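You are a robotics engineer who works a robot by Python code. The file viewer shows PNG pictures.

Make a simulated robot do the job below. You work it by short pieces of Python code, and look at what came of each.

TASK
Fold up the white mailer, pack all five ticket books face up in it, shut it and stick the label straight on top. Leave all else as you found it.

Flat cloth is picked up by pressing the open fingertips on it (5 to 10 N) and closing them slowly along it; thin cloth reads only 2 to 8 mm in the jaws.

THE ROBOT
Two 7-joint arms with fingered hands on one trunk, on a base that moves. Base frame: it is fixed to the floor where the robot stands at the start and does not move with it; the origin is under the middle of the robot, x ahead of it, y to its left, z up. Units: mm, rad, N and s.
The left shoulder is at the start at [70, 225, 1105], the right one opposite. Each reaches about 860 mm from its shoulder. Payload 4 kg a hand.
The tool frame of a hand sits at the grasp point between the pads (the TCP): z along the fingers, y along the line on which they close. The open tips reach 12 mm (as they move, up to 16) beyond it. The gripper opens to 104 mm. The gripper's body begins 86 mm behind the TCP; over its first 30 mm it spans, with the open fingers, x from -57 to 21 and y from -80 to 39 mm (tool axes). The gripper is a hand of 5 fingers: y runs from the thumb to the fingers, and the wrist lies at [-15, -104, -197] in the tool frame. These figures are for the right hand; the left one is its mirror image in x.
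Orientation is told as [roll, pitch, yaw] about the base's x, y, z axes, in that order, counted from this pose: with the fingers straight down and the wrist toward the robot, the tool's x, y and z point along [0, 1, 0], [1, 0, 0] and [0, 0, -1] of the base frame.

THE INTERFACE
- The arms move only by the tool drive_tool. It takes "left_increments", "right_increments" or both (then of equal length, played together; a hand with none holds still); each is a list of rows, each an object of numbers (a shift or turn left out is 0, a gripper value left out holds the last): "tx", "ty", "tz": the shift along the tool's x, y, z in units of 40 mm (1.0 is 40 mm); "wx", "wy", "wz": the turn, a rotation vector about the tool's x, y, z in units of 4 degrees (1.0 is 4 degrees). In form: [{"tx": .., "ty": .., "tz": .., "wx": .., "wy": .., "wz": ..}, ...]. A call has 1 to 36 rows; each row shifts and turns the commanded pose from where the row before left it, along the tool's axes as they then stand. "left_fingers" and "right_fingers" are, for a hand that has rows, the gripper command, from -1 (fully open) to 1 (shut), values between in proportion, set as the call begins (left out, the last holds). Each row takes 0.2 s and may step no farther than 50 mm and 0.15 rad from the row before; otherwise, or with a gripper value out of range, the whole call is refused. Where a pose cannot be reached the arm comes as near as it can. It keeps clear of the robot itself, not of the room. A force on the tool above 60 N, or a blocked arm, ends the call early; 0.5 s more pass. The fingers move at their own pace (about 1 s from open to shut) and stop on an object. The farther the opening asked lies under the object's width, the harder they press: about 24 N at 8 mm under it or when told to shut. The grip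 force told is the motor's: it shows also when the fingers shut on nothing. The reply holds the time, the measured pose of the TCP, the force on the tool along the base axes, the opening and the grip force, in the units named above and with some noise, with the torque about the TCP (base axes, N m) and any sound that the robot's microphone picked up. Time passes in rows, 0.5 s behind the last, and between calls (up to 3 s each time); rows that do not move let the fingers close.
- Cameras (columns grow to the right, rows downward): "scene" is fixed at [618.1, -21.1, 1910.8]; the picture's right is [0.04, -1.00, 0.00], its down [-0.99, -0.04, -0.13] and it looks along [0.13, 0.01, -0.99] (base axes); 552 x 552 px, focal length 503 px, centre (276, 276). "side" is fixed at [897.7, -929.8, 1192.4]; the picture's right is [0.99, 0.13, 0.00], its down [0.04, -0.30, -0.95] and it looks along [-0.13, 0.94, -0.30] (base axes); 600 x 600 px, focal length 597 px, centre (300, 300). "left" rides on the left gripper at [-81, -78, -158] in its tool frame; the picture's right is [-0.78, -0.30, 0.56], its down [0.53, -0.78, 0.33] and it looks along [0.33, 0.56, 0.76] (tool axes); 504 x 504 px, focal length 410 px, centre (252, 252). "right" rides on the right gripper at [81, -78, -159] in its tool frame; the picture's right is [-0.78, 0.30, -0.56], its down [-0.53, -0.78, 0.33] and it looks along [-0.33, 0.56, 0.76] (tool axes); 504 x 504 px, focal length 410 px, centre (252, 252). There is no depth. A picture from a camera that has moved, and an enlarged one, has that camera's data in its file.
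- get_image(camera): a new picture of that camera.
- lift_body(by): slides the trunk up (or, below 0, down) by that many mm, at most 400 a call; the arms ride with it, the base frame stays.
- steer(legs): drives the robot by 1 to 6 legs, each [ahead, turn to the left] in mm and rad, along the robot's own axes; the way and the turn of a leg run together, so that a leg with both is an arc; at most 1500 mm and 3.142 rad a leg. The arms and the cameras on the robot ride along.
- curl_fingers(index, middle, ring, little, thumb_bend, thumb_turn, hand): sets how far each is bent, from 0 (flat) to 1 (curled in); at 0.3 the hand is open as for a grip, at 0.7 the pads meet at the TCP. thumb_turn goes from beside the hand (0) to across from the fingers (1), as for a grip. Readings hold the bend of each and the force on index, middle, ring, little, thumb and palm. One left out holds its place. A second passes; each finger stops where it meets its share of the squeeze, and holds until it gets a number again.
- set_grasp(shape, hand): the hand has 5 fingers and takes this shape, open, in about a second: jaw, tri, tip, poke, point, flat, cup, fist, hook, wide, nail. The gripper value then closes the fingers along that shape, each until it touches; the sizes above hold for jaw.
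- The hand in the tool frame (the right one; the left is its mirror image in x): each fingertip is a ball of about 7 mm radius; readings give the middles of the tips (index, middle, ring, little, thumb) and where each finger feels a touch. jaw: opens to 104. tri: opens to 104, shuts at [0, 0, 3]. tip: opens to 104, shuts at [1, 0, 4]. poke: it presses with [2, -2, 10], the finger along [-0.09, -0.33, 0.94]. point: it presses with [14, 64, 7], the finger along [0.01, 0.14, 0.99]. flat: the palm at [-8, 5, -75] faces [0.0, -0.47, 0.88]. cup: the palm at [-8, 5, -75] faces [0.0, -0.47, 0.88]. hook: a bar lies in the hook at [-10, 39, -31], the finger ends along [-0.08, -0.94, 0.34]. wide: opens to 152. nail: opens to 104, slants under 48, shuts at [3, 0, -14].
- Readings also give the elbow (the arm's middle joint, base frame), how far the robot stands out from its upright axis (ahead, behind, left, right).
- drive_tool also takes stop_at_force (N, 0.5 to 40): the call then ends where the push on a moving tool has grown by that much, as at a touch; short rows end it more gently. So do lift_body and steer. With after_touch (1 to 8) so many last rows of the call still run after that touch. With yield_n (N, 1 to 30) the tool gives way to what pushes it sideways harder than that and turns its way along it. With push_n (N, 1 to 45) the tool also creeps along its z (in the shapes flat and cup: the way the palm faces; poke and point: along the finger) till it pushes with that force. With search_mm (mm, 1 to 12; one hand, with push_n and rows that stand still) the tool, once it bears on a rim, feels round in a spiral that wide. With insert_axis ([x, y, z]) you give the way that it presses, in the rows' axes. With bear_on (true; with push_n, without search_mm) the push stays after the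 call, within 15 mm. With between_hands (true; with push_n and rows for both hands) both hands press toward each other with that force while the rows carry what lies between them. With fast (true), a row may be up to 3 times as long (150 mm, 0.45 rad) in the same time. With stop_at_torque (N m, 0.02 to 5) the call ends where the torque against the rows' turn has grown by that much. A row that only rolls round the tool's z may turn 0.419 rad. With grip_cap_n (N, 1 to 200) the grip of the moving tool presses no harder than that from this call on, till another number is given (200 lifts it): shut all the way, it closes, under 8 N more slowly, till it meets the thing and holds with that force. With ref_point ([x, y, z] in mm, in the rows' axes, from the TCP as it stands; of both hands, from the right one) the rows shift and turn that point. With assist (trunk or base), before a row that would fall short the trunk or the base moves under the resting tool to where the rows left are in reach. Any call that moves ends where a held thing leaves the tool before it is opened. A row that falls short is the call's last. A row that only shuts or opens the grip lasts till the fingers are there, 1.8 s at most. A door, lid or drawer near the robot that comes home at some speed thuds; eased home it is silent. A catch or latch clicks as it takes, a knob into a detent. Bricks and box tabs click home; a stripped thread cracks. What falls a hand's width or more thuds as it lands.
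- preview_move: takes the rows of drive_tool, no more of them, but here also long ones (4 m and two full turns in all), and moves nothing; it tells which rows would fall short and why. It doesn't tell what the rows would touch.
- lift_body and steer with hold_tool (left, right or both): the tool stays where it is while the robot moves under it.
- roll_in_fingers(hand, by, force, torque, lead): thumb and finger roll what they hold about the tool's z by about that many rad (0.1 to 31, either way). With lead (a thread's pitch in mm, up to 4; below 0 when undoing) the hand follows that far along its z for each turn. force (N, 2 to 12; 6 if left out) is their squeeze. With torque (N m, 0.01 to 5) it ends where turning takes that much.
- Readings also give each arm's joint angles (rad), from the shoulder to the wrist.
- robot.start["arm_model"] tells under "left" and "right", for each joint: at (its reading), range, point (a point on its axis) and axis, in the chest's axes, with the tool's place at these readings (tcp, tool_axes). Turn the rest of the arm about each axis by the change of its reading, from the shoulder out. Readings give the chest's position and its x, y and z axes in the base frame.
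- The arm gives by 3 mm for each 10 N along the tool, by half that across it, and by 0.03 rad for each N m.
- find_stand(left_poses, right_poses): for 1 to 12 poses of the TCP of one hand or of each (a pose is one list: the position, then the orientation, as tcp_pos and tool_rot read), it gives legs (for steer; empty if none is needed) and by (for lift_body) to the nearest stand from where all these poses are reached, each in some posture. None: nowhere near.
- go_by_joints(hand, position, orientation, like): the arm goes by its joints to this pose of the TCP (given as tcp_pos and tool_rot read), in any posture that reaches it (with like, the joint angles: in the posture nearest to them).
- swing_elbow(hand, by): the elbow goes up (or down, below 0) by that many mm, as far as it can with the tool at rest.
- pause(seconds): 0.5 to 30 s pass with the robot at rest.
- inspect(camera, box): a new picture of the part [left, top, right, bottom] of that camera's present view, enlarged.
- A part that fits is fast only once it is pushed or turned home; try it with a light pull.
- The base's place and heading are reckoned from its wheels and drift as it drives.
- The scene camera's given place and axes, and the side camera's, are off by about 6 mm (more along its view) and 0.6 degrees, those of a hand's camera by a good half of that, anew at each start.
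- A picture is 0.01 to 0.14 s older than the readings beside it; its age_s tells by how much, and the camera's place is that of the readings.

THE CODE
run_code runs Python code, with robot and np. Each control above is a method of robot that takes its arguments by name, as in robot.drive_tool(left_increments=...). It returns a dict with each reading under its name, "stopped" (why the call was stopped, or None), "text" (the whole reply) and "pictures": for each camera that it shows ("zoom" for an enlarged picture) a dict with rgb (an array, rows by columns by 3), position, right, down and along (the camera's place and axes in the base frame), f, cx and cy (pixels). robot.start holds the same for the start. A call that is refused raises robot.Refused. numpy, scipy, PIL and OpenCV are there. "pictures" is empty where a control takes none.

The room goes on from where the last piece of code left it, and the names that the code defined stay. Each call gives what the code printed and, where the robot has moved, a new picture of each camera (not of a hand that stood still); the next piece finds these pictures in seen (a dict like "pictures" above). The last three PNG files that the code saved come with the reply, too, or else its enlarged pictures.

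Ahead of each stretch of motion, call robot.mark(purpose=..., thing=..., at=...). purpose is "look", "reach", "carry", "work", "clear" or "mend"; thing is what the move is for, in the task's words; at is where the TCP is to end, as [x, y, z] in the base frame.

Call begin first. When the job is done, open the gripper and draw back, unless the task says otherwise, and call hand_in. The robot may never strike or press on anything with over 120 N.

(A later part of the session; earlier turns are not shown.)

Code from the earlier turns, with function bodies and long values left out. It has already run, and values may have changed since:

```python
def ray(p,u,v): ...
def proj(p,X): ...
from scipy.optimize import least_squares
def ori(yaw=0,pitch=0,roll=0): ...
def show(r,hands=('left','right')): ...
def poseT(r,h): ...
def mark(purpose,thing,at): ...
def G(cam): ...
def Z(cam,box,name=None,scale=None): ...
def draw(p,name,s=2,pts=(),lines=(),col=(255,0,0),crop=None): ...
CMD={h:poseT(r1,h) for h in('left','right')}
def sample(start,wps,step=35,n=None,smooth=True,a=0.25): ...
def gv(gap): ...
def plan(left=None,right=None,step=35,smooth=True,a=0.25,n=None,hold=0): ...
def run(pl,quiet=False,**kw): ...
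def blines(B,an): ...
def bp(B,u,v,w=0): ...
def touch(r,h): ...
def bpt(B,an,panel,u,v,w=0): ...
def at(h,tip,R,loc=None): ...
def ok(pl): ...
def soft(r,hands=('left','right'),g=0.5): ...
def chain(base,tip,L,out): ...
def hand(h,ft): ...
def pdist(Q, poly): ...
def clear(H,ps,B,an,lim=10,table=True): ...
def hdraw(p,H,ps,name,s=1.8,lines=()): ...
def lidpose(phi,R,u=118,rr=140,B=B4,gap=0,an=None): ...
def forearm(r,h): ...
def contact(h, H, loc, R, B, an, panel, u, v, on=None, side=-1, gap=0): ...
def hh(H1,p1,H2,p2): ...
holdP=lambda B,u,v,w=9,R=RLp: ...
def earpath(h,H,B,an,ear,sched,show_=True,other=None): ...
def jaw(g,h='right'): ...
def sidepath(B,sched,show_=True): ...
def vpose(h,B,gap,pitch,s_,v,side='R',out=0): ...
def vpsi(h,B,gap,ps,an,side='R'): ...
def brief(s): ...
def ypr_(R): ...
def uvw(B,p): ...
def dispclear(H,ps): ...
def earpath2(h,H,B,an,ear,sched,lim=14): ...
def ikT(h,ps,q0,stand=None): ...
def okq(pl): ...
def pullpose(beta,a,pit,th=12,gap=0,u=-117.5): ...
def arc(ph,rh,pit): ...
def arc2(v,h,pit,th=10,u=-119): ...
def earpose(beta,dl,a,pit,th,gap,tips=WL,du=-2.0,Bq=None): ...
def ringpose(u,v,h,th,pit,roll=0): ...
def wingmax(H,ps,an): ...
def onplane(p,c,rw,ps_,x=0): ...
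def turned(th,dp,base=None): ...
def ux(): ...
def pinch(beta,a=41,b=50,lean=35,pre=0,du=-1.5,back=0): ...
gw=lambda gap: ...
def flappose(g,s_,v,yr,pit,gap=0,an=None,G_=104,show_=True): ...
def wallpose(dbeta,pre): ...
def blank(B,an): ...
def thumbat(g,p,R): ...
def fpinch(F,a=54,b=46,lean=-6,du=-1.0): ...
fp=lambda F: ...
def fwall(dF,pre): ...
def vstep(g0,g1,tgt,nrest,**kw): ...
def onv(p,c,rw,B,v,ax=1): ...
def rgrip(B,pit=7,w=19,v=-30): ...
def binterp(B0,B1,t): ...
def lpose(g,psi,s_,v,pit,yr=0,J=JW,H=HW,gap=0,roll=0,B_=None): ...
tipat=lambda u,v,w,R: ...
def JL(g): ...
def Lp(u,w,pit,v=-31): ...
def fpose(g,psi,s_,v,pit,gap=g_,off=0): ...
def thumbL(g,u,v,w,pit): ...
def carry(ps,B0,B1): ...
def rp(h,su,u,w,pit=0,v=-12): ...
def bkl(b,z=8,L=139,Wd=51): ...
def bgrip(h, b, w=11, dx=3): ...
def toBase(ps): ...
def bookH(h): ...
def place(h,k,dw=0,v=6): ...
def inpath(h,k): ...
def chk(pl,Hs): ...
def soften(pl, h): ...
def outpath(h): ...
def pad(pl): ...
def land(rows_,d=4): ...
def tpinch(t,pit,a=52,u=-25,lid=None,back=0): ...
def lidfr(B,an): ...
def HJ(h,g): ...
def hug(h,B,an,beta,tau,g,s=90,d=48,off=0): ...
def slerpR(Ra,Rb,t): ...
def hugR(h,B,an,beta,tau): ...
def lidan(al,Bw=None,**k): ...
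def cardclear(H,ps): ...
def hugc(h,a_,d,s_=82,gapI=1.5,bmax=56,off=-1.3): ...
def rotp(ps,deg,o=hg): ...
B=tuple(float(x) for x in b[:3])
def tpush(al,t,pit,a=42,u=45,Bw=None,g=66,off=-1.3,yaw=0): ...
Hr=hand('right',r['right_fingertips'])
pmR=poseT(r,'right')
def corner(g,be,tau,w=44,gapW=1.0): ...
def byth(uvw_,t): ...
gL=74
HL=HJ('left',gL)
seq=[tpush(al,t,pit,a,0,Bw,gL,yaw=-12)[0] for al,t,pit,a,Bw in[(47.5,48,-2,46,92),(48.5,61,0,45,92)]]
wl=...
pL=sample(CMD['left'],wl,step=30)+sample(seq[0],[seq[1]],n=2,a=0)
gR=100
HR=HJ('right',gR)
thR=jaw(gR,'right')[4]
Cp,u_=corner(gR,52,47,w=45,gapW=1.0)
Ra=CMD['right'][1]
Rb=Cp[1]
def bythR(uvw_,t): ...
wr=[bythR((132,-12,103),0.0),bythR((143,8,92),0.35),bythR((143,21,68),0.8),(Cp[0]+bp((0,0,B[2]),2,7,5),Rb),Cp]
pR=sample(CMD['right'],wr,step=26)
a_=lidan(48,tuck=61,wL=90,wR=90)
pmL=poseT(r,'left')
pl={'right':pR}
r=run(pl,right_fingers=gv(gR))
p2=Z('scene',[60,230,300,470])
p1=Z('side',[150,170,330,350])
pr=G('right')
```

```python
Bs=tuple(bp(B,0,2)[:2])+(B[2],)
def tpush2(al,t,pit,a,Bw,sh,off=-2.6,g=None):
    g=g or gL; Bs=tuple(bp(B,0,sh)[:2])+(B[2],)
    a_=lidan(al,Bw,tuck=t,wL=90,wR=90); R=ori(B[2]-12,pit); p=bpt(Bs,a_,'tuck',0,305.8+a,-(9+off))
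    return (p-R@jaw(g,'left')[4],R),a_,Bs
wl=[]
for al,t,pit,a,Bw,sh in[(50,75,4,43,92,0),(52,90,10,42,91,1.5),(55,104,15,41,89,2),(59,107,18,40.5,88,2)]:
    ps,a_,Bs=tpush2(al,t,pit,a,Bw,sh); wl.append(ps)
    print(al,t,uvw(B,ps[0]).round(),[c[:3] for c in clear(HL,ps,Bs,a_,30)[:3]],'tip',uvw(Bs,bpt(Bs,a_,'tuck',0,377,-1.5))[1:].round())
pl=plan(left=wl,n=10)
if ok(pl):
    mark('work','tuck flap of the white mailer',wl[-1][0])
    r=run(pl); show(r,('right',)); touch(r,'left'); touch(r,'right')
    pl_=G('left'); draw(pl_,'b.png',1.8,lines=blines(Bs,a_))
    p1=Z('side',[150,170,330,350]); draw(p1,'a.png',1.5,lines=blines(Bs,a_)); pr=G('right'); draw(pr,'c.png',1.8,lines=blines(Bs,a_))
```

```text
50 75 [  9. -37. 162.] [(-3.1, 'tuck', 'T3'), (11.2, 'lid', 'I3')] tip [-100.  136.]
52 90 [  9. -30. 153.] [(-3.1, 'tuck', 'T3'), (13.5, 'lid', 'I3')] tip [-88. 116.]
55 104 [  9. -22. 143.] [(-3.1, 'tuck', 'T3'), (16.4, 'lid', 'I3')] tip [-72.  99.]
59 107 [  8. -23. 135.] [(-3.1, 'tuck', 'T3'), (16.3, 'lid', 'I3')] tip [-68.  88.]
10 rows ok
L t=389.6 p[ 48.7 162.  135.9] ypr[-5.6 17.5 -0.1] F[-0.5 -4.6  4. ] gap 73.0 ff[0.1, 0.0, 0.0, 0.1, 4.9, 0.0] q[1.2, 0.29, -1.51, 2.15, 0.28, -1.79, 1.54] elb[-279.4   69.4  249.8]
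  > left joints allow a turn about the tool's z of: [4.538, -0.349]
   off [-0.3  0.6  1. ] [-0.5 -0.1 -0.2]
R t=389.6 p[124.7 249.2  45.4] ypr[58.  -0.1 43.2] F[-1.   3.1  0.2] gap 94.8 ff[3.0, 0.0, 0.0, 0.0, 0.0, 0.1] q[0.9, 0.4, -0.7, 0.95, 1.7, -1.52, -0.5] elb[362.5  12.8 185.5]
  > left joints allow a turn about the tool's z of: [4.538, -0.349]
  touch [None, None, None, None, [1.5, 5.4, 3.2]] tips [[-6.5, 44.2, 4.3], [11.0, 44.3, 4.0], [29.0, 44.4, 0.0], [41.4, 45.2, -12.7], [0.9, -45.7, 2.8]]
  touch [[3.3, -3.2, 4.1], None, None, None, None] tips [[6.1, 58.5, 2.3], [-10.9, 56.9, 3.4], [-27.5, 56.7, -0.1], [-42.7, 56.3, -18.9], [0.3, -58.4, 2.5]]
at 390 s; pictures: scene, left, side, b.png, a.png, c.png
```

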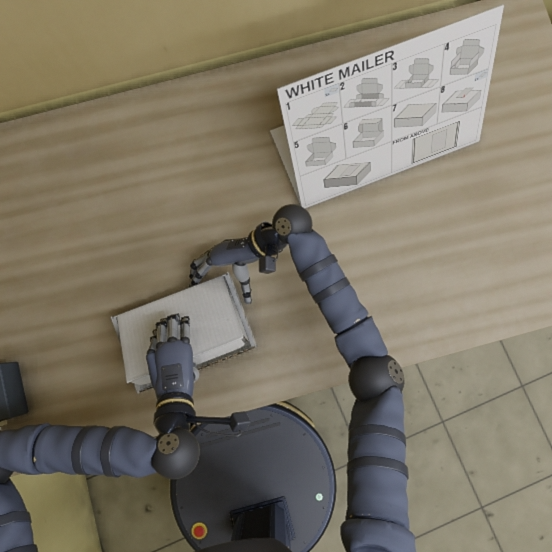

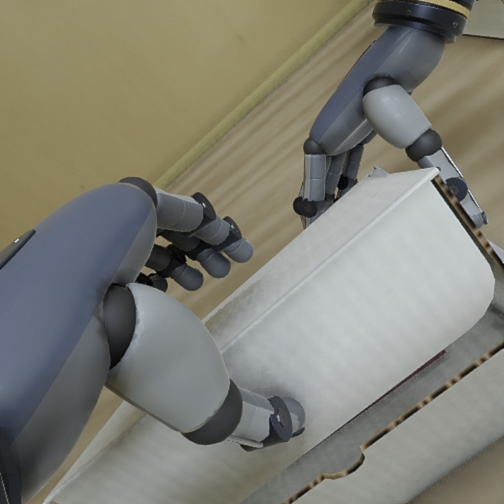

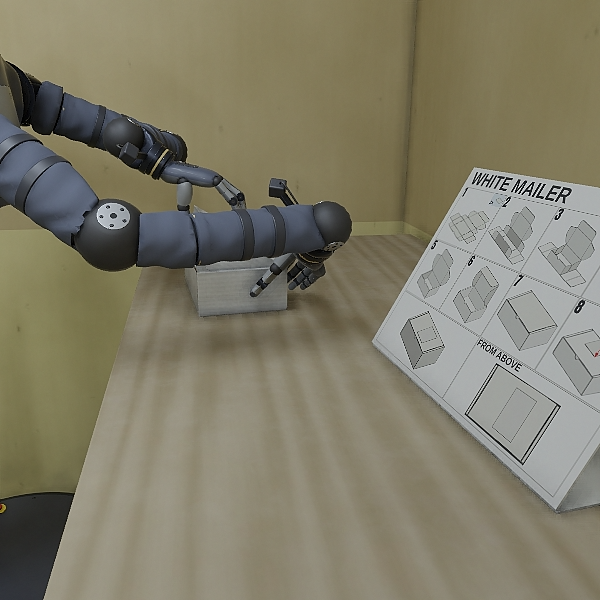

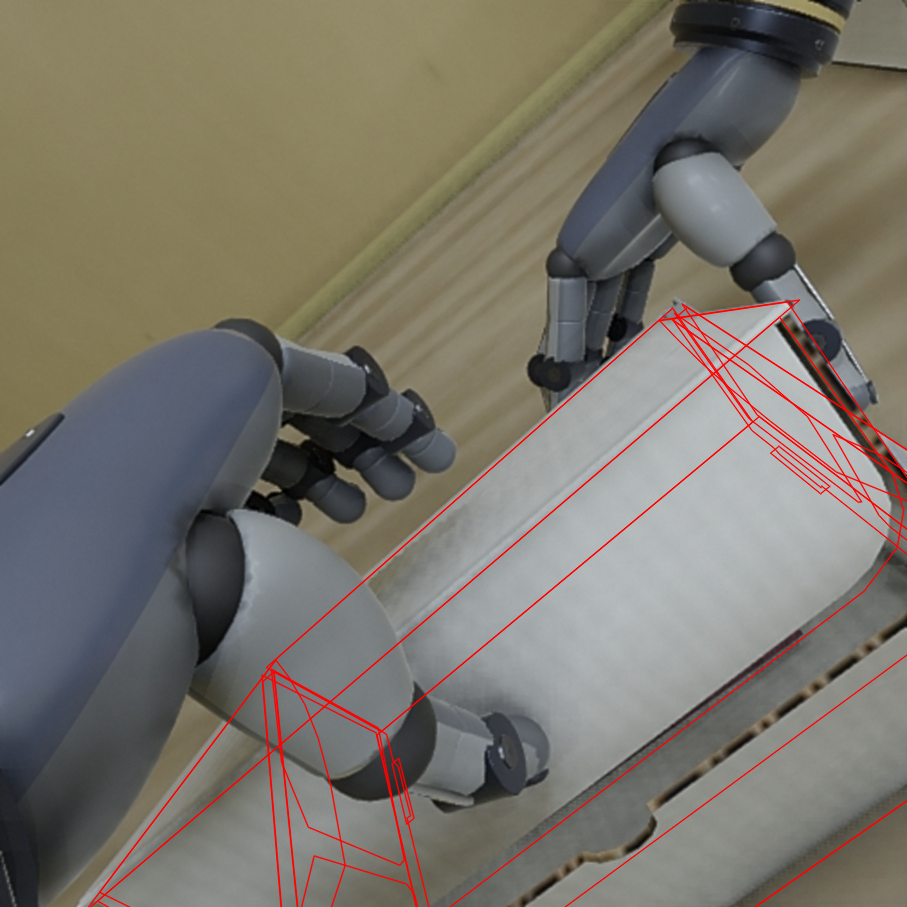

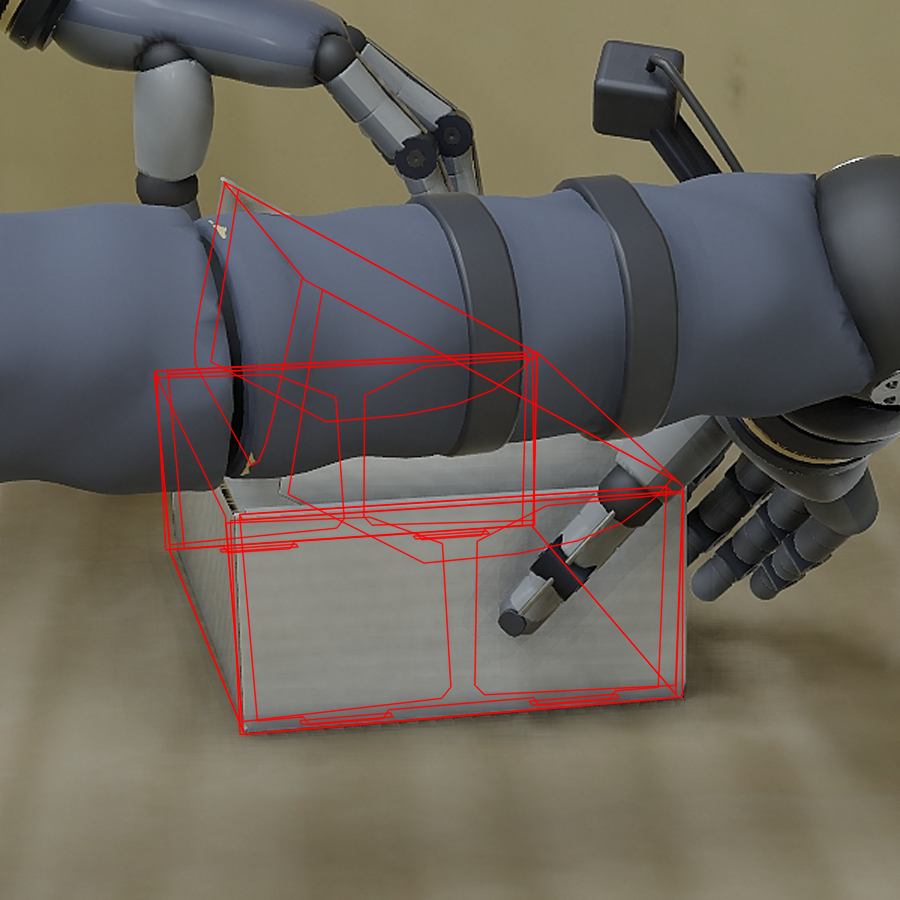

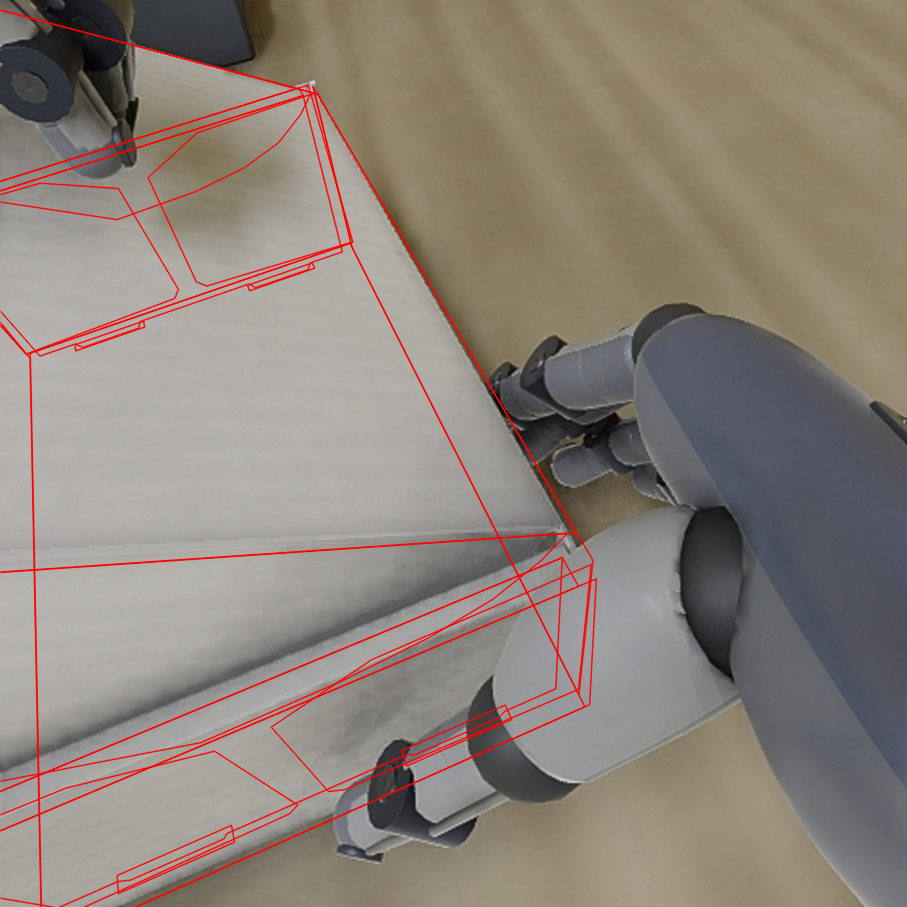

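```python
p2=Z('scene',[90,250,280,440]); 
def edgefit(obs,edges,B0,an0,free):
    idx={'X':0,'Y':1,'yaw':2}
    def un(x):
        b=list(B0);a=dict(an0)
        for k,v in zip(free,x):
            if k in idx: b[idx[k]]=v
            else: a[k]=v
        return tuple(b),a
    def res(x):
        b,a=un(x);Ms=blank(b,a)[1];o=[]
        for p,c,rw,pn,u,v,w in obs:
            X=(Ms[pn]@np.array([u,v,w,1.]))[:3]; o+=list((proj(p,X)[0]-[c,rw])*np.linalg.norm(X-p['position'])/p['f'])
        for p,c,rw,pn,e0,e1 in edges:
            X0=(Ms[pn]@np.r_[e0,1.])[:3];X1=(Ms[pn]@np.r_[e1,1.])[:3];o_,d=ray(p,c,rw);n=np.cross(d,X1-X0);o.append((X0-o_)@n/np.linalg.norm(n))
        return np.array(o)
    s_=least_squares(res,[B0[idx[k]] if k in idx else an0[k] for k in free],loss='soft_l1'); print({k:round(float(v),1) for k,v in zip(free,s_.x)},s_.fun.round(1)); return un(s_.x)
draw(p2,'b.png',1.6)
pz=Z('left',[230,250,504,504]); draw(pz,'a.png',1.6)
```

```text
at 390 s; pictures: b.png, a.png
```

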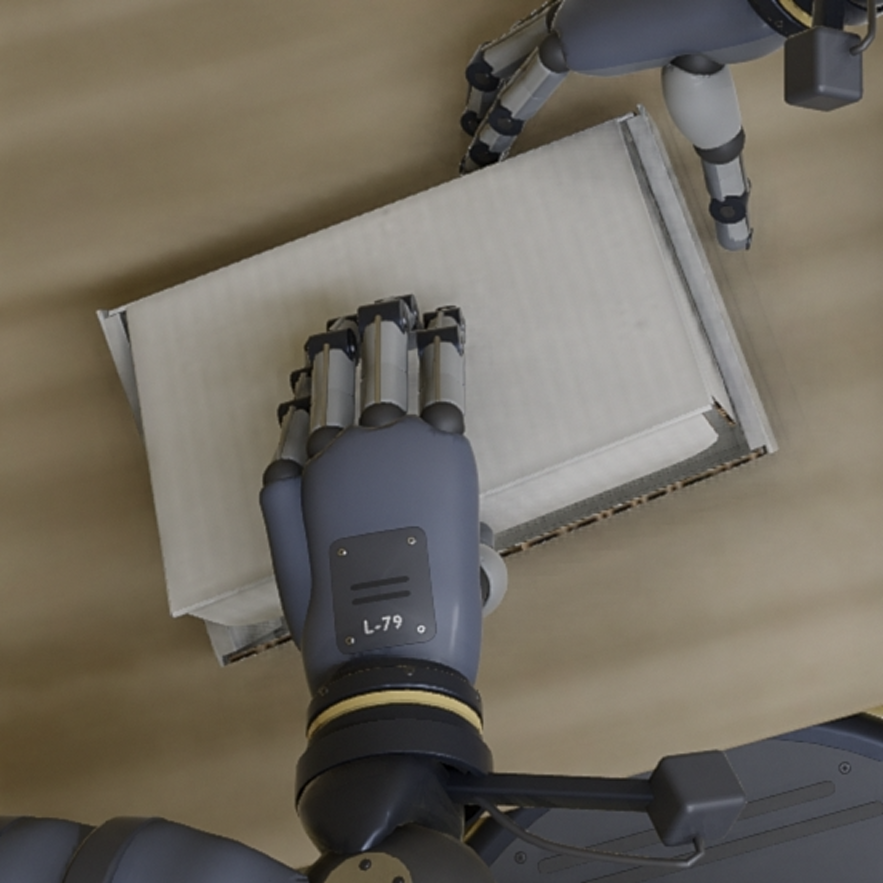

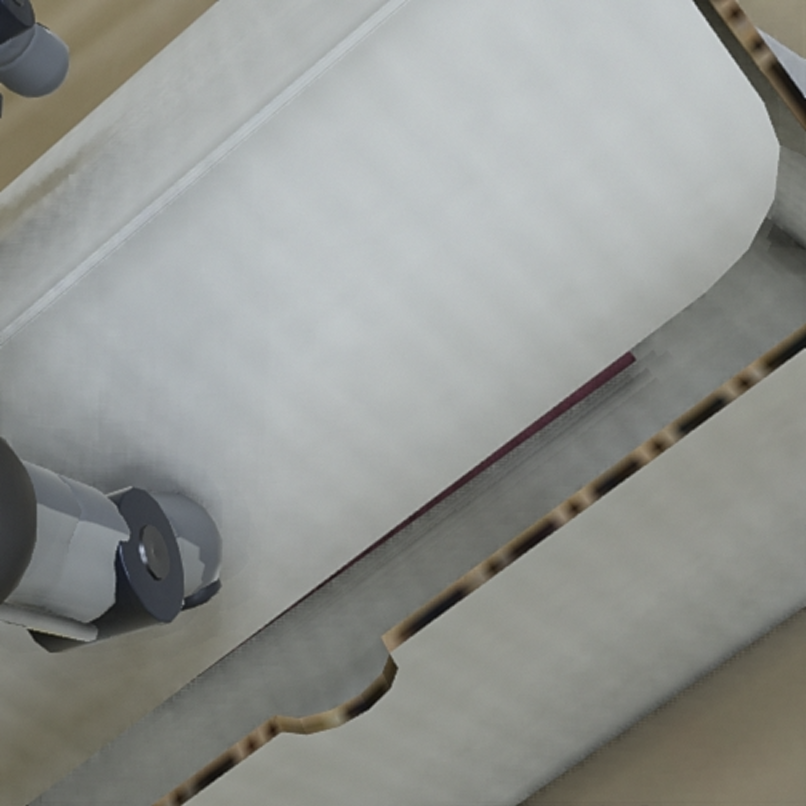

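```python
k=1.6
obs=[(p2,714/k,405/k,'lid',110.7,305.8,0),(p2,172/k,615/k,'lid',-110.7,305.8,0),(p2,775/k,450/k,'oR',198,-79,0),(p2,222/k,663/k,'oL',-198,-79,0),(p2,99/k,311/k,'oL',-198,79,0),(p2,640/k,106/k,'oR',198,79,0),
     (p2,620/k,120/k,'lid',110.7,154.5,0),(p1,241/1.5,735/1.5,'bot',121.7,-77.5,0),(p1,686/1.5,697/1.5,'bot',121.7,77.5,0),(p1,222/1.5,178/1.5,'lid',-110.7,305.8,-1.5),(pl_,790/1.8,303/1.8,'lid',110.7,305.8,0)]
TT=('tuck',(-80,377,-1.5),(80,377,-1.5)); FF=('F',(-110,-154.5,0),(110,-154.5,0))
edges=[(pz,100/k,750/k)+TT,(pz,690/k,305/k)+TT,(p2,520/k,523/k)+TT,(p2,670/k,466/k)+TT,(pz,180/k,795/k)+FF,(pz,790/k,350/k)+FF,(p2,520/k,548/k)+FF,(p2,740/k,461/k)+FF]
b,an=edgefit(obs,edges,Bs,a_,['X','Y','yaw','B','lid','tuck','F'])
print('tip',uvw(b,bpt(b,an,'tuck',0,377,-1.5)),'wall inner top',uvw(b,bpt(b,an,'F',0,-154.5,1.5)),'alpha',an['B']+an['lid']-90)
Hl=hand('left',r['left_fingertips']); print(clear(Hl,poseT(r,'left'),b,an,25))
```

```text
{'X': 37.2, 'Y': 187.5, 'yaw': 6.0, 'B': 91.9, 'lid': 56.4, 'tuck': 111.3, 'F': 90.5} [-0.  -0.5 -0.3 -0.2 -1.3  0.8  0.4  1.3  0.4 -0.7  0.1 -1.1 -0.4  0.5  2.3 -0.7 -1.5  0.2  0.5 -1.7  2.7 -0.   1.2  1.4 -0.5 -1.1  1.4  1.3 -1.3 -0.8]
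tip [  0.  -68.1  88.3] wall inner top [ -0.  -75.4  78.5] alpha 58.26085332883727
[(-2.3, 'tuck', 'T3', [-1, 346, -7]), (17.0, 'lid', 'I3', [24, 241, -25])]
at 390 s; pictures: none, as the robot has not moved
```

```python
B=tuple(float(x) for x in b[:3]); AN=dict(an)
ps0,_,_=tpush2(58.3,111.3,18,40,91.9,0); dlt=CMD['left'][0]-ps0[0]; print('offset',dlt)
wl=[]
for al,t,pit,a in[(62,110,17,40),(66,107.5,15.5,39.5),(69,105,14,39)]:
    ps,a_,Bs=tpush2(al,t,pit,a,91.9,0); ps=(ps[0]+dlt,ps[1]); wl.append(ps)
    print(al,t,uvw(B,ps[0]).round(),[c for c in clear(Hl,ps,Bs,a_,30)[:3]],'tip',uvw(Bs,bpt(Bs,a_,'tuck',0,377,-1.5))[1:].round())
pl=plan(left=wl,n=6)
if ok(pl):
    mark('work','tuck flap of the white mailer into the box',wl[-1][0])
    r=run(pl); show(r,('right',)); touch(r,'left')
    pl_=G('left'); draw(pl_,'b.png',1.8,lines=blines(Bs,a_))
    p2=Z('scene',[90,250,280,440]); draw(p2,'a.png',1.6)
```

```text
offset [ 0.7 -0.5 -1.1]
62 110 [  9. -30. 125.] [(-2.0, 'tuck', 'T3', [-1, 348, -8]), (11.0, 'lid', 'I3', [25, 237, -19]), (21.5, 'F', 'T3', [-1, -185, 5])] tip [-70.  79.]
66 107.5 [  9. -33. 115.] [(-1.9, 'tuck', 'T3', [-1, 347, -8]), (5.0, 'lid', 'I3', [25, 233, -13]), (11.9, 'F', 'T3', [-1, -176, 1])] tip [-73.  69.]
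69 105 [  9. -36. 107.] [(-1.9, 'tuck', 'T3', [-1, 347, -8]), (-0.2, 'lid', 'I3', [25, 231, -8]), (5.0, 'F', 'T3', [-1, -169, -1])] tip [-75.  62.]
6 rows ok
L t=391.4 p[ 51.1 155.5 108.8] ypr[-6.3 14.2 -0.4] F[-1.2 -3.3  4.1] gap 74.5 ff[2.5, 1.2, 0.0, 0.0, 2.9, 0.0] q[1.15, 0.3, -1.53, 2.13, 0.28, -1.74, 1.54] elb[-281.5   61.7  239.4]
  > left joints allow a turn about the tool's z of: [4.538, -0.349]
   off [1.  2.5 2. ] [ 0.1 -0.4 -0.4]
R t=391.4 p[123.4 252.1  45. ] ypr[57.9  0.1 43.2] F[-0.2  4.3 -0.2] gap 94.3 ff[4.5, 0.0, 0.0, 0.0, 0.0, 0.0] q[0.89, 0.39, -0.7, 0.95, 1.7, -1.52, -0.51] elb[357.6  13.2 188.6]
  > left joints allow a turn about the tool's z of: [4.538, -0.349]
  touch [[0.3, -3.3, 3.8], [-3.3, -0.9, 9.0], None, None, [0.4, 6.6, 2.2]] tips [[-5.8, 45.3, 3.9], [11.3, 45.0, 2.3], [29.0, 44.4, 0.0], [41.4, 45.2, -12.7], [-1.1, -45.1, 2.7]]
at 391 s; pictures: scene, left, side, b.png, a.png
```

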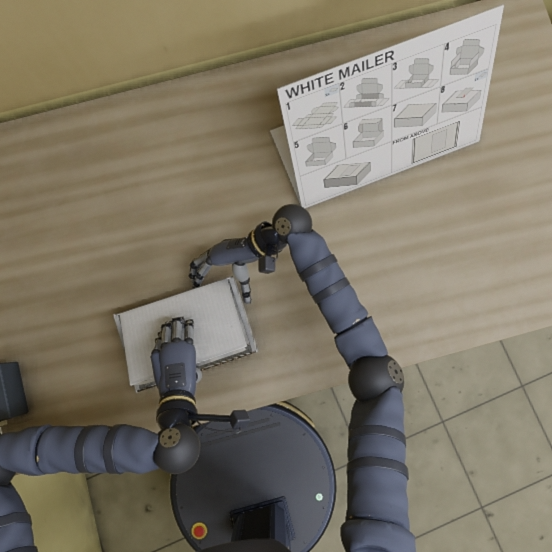

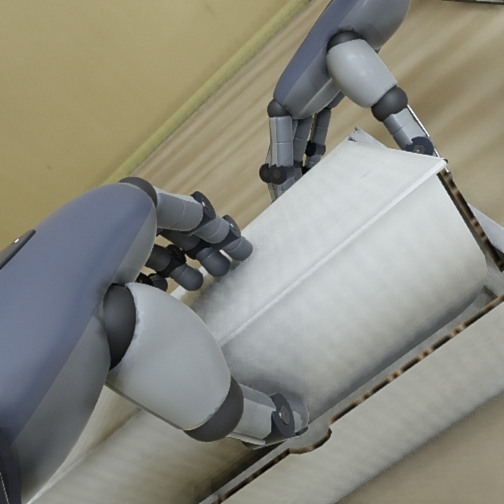

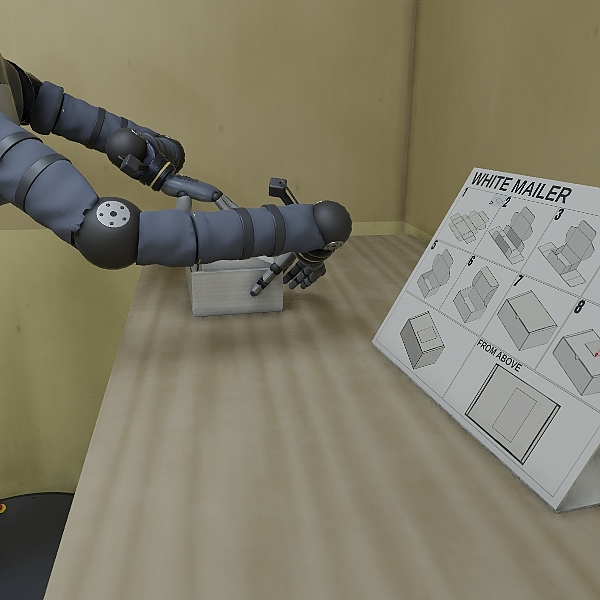

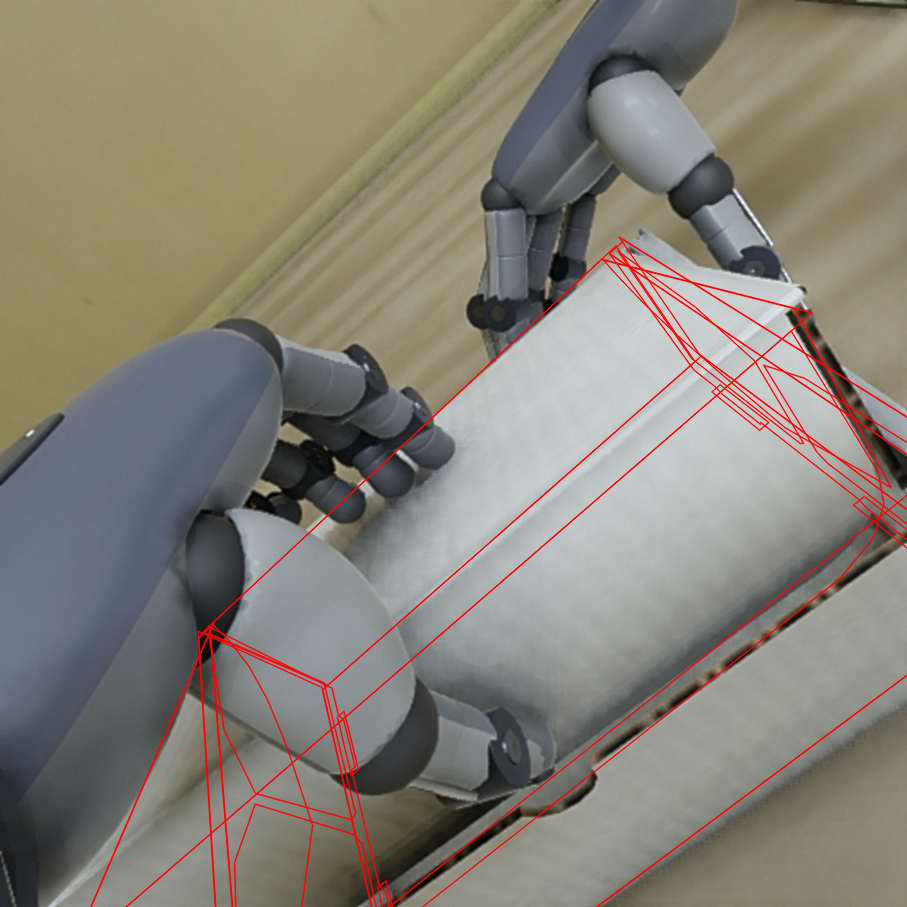

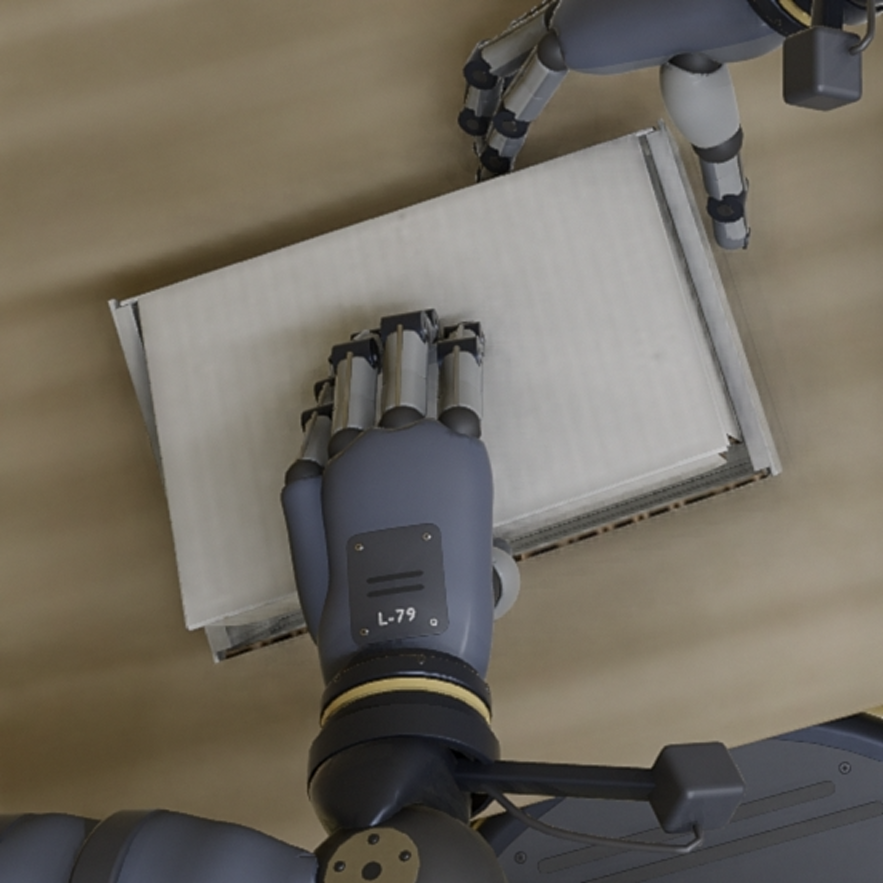

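```python
p1=Z('side',[150,170,330,350]); pr=G('right')
obs=[(p2,728/k,450/k,'lid',110.7,305.8,0),(p2,188/k,628/k,'lid',-110.7,305.8,0),(p2,780/k,472/k,'oR',198,-79,0),(p2,215/k,661/k,'oL',-198,-79,0),(p2,109/k,300/k,'oL',-198,79,0),(p2,662/k,122/k,'oR',198,79,0),
     (p2,640/k,132/k,'lid',110.7,154.5,0),(pl_,800/1.8,292/1.8,'lid',110.7,305.8,0)]
edges=[(pl_,640/1.8,690/1.8)+TT,(pl_,800/1.8,565/1.8)+TT,(pl_,450/1.8,868/1.8)+FF,(pl_,850/1.8,572/1.8)+FF,(p2,530/k,555/k)+FF,(p2,750/k,480/k)+FF]
b,an=edgefit(obs,edges,B,a_,['X','Y','yaw','B','lid','tuck','F'])
print('tip',uvw(b,bpt(b,an,'tuck',0,377,-1.5)),'wall inner top',uvw(b,bpt(b,an,'F',0,-154.5,1.5)),'alpha',an['B']+an['lid']-90)
Hl=hand('left',r['left_fingertips']); print(clear(Hl,poseT(r,'left'),b,an,25))
draw(p1,'a.png',1.5,lines=blines(b,an)); draw(pl_,'b.png',1.8,lines=blines(b,an))
pz=Z('left',[280,250,504,504]); draw(pz,'c.png',1.6)
```

```text
{'X': 39.5, 'Y': 184.2, 'yaw': 3.2, 'B': 91.6, 'lid': 63.4, 'tuck': 115.0, 'F': 90.1} [ 0.4 -1.8 -0.7 -0.3 -1.9  1.1  0.9  0.4  1.1 -0.3 -0.7 -1.2 -0.8  1.4  1.4  0.1 -0.8  0.8  0.3  2.1 -0.9 -0.4]
tip [ -0.  -63.3  71.2] wall inner top [  0.  -75.9  78.5] alpha 65.02389063928268
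[(0.3, 'lid', 'I3', [23, 226, -8]), (0.6, 'tuck', 'T3', [4, 353, -10]), (8.0, 'F', 'T3', [4, -171, 5])]
at 391 s; pictures: a.png, b.png, c.png
```

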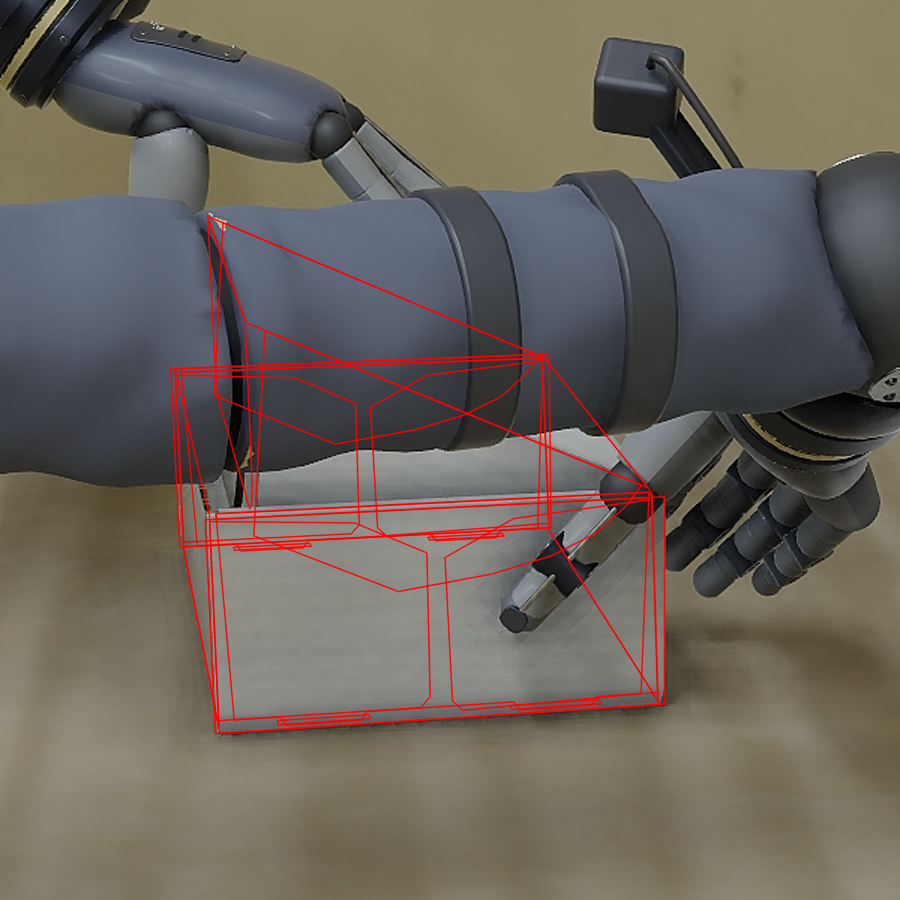

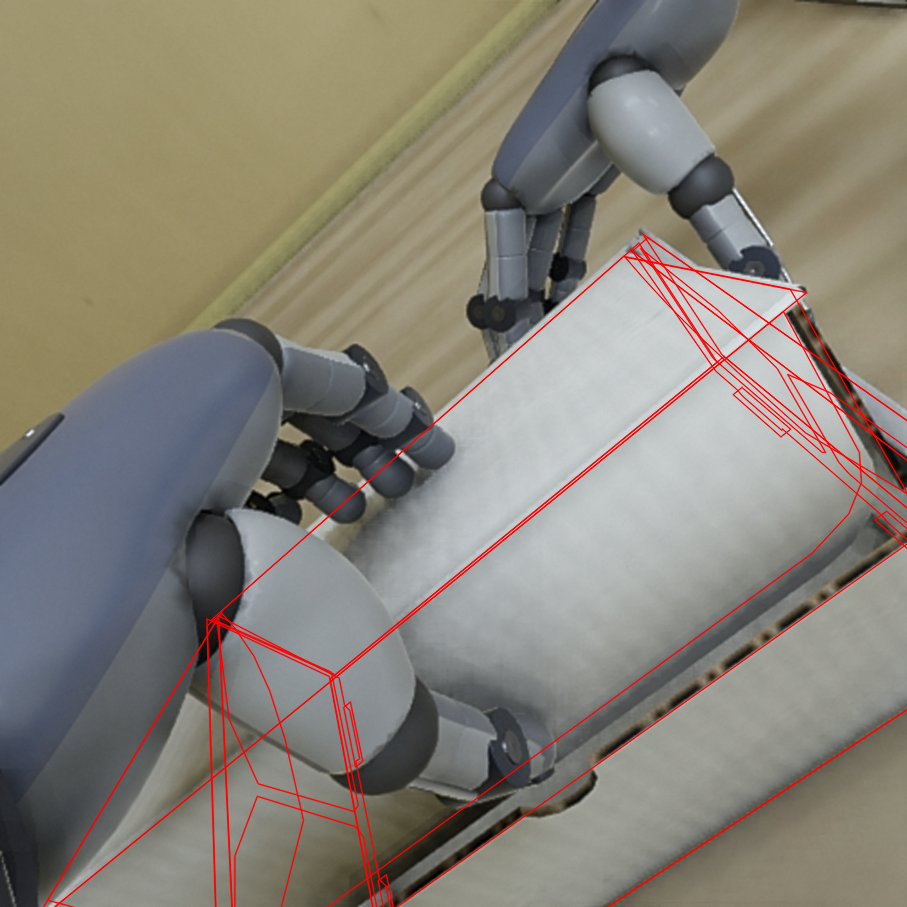

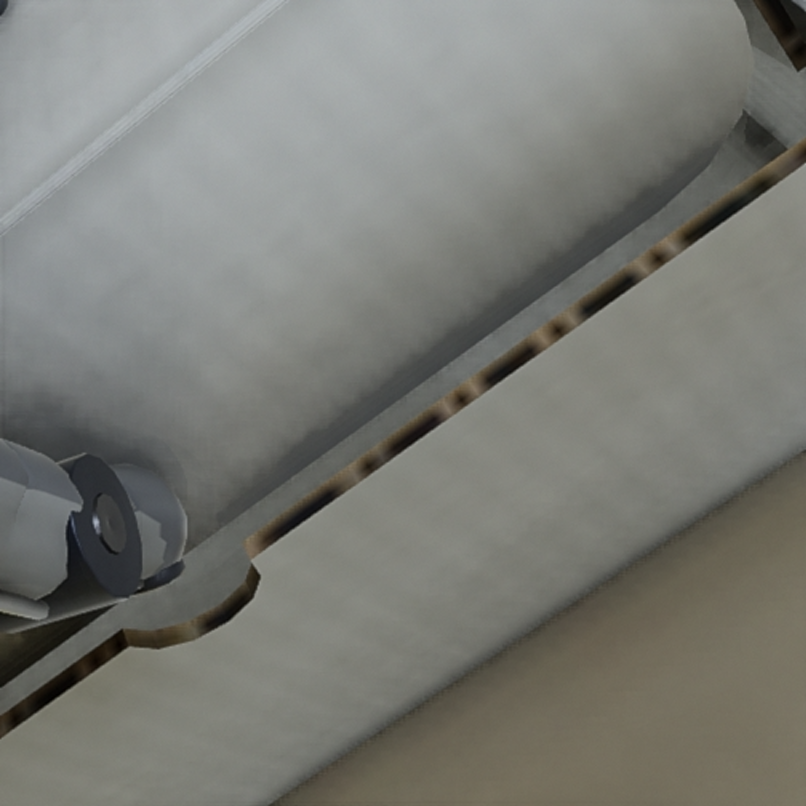

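```python
B=tuple(float(x) for x in b[:3]); AN=dict(an,tuck=112)
yawL=-6.0
def fpush(al,pit,s_,g,u=23,n=8.0,Bw=None):
    a_=lidan(al,Bw,wL=90,wR=90); 
    # tuck angle with the tip against the front wall
    for t in np.arange(80,120,0.5):
        a_['tuck']=t
        if uvw(B,bpt(B,a_,'tuck',0,377,-1.5))[1]>-75.9: break
    R=ori(yawL,pit); return (bpt(B,a_,'lid',u,154.5+s_,-n)-R@jaw(g,'left')[0],R),a_
ps0,_=fpush(65,14,71.5,gL); print(CMD['left'][0]-ps0[0])
dlt=CMD['left'][0]-ps0[0]
wl=[]
for al,pit,s_ in[(69,10,71.5),(73,6.5,72),(77,3,73)]:
    ps,a_=fpush(al,pit,s_,gL); ps=(ps[0]+dlt,ps[1]); wl.append(ps); print(al,a_['tuck'],uvw(B,ps[0]).round(),[c for c in clear(Hl,ps,B,a_,30)[:3]])
g2=96; H2=HJ('left',g2); w2=[]
for al,pit,s_ in[(79,2.5,74),(84,1,75),(90,0,76)]:
    ps,a_=fpush(al,pit,s_,g2); ps=(ps[0]+dlt,ps[1]); w2.append(ps); print(al,a_['tuck'],uvw(B,ps[0]).round(),[c for c in clear(H2,ps,B,a_,30)[:3]])
pl=plan(left=wl,n=5); ok(pl)
```

```text
[-1.2 -3.3 -1.9]
69 104.5 [  9. -35. 105.] [(-2.7, 'lid', 'I3', [22, 227, -5]), (-1.7, 'tuck', 'T3', [3, 345, -8]), (7.0, 'F', 'T3', [3, -171, -1])]
73 103.0 [  9. -37. 104.] [(-2.7, 'lid', 'I3', [22, 228, -5]), (0.7, 'tuck', 'T3', [3, 333, -10]), (8.5, 'F', 'T3', [3, -172, -4])]
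77 101.5 [  9. -40. 102.] [(-2.7, 'lid', 'I3', [22, 229, -5]), (2.7, 'tuck', 'T3', [3, 322, -12]), (10.3, 'F', 'T3', [3, -173, -7])]
79 100.5 [  7. -52.  99.] [(-2.6, 'lid', 'M3', [5, 228, -5]), (23.5, 'tuck', 'T3', [-1, 319, -33]), (23.6, 'F', 'T3', [-1, -171, -29])]
84 97.0 [  7. -55.  95.] [(-2.7, 'lid', 'M3', [5, 229, -5]), (24.4, 'tuck', 'T3', [-1, 308, -34]), (24.7, 'F', 'T3', [-1, -167, -32])]
90 91.5 [  7. -57.  88.] [(-2.8, 'lid', 'M3', [5, 230, -5]), (25.1, 'F', 'T3', [-1, -161, -34]), (26.5, 'tuck', 'T3', [-1, 298, -35])]
5 rows ok
at 391 s; pictures: scene, side
```

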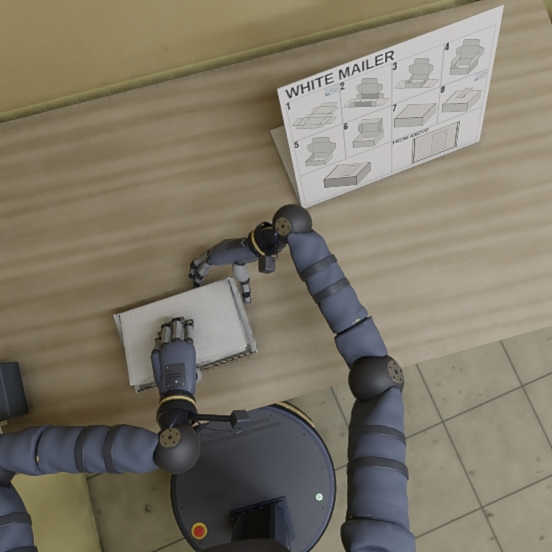

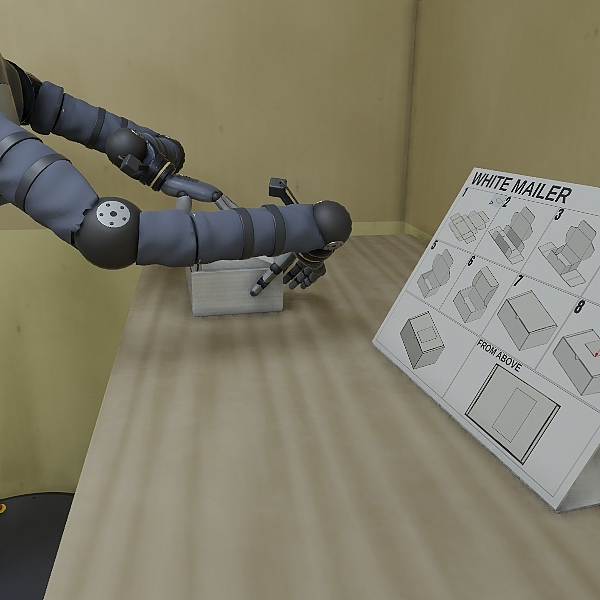

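```python
wl=[]
for al,pit,s_ in[(69,10,71.5),(73,6,72),(77,2,73),(83,-3.5,75),(90,-6,77)]:
    ps,a_=fpush(al,pit,s_,gL); ps=(ps[0]+dlt,ps[1]); wl.append(ps); print(al,a_['tuck'],uvw(B,ps[0]).round(),[c for c in clear(Hl,ps,B,a_,30)[:3]])
pl=plan(left=wl,n=10,hold=1)
if ok(pl):
    mark('work','lid of the white mailer (press shut)',wl[-1][0])
    r=run(pl); show(r,('right',)); touch(r,'left')
    pl_=G('left'); draw(pl_,'b.png',1.8,lines=blines(B,a_))
    p1=Z('side',[150,190,310,350]); draw(p1,'a.png',1.5); p2=Z('scene',[90,250,280,440]); draw(p2,'c.png',1.6)
```

```text
69 104.5 [  9. -35. 105.] [(-2.7, 'lid', 'I3', [22, 227, -5]), (-1.7, 'tuck', 'T3', [3, 345, -8]), (7.0, 'F', 'T3', [3, -171, -1])]
73 103.0 [  9. -37. 104.] [(-2.7, 'lid', 'I3', [22, 228, -5]), (0.8, 'tuck', 'T3', [3, 333, -10]), (9.2, 'F', 'T3', [3, -173, -4])]
77 101.5 [  9. -40. 103.] [(-2.7, 'lid', 'I3', [22, 229, -5]), (2.8, 'tuck', 'T3', [3, 320, -12]), (11.8, 'F', 'T3', [3, -174, -7])]
83 97.5 [  9. -44. 100.] [(-2.6, 'lid', 'I3', [22, 231, -5]), (4.7, 'tuck', 'T3', [3, 303, -14]), (14.7, 'F', 'T3', [3, -176, -11])]
90 91.5 [  9. -47.  93.] [(-2.4, 'lid', 'I3', [22, 234, -6]), (12.3, 'F', 'T3', [3, -171, -15]), (13.2, 'tuck', 'T3', [3, 289, -15])]
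11 rows ok
L t=394.1 p[ 52.  141.1  94.5] ypr[-6.1 -5.5  0.1] F[0.6 0.3 4.5] gap 74.1 ff[0.1, 4.4, 0.0, 0.0, 0.1, 0.1] q[1.15, 0.27, -1.38, 1.99, 0.66, -1.74, 1.43] elb[-273.    65.3  241.4]
  > left joints allow a turn about the tool's z of: [4.189, -1.745]
   off [1.  3.5 1.8] [ 0.5  0.1 -0.2]
R t=394.1 p[123.9 250.3  43.7] ypr[58.3 -0.1 43.3] F[ 0.7  1.1 -0.4] gap 93.5 ff[0.9, 0.0, 0.0, 0.0, 0.0, 0.0] q[0.89, 0.39, -0.7, 0.95, 1.7, -1.52, -0.51] elb[357.6  13.2 188.6]
  > left joints allow a turn about the tool's z of: [4.189, -1.745]
  touch [None, [-2.0, 1.2, 9.9], None, None, None] tips [[-6.1, 44.3, 3.3], [11.3, 45.0, 2.3], [27.9, 45.4, 0.6], [42.4, 46.0, -13.8], [0.1, -44.8, 3.1]]
at 394 s; pictures: scene, left, side, b.png, a.png, c.png
```

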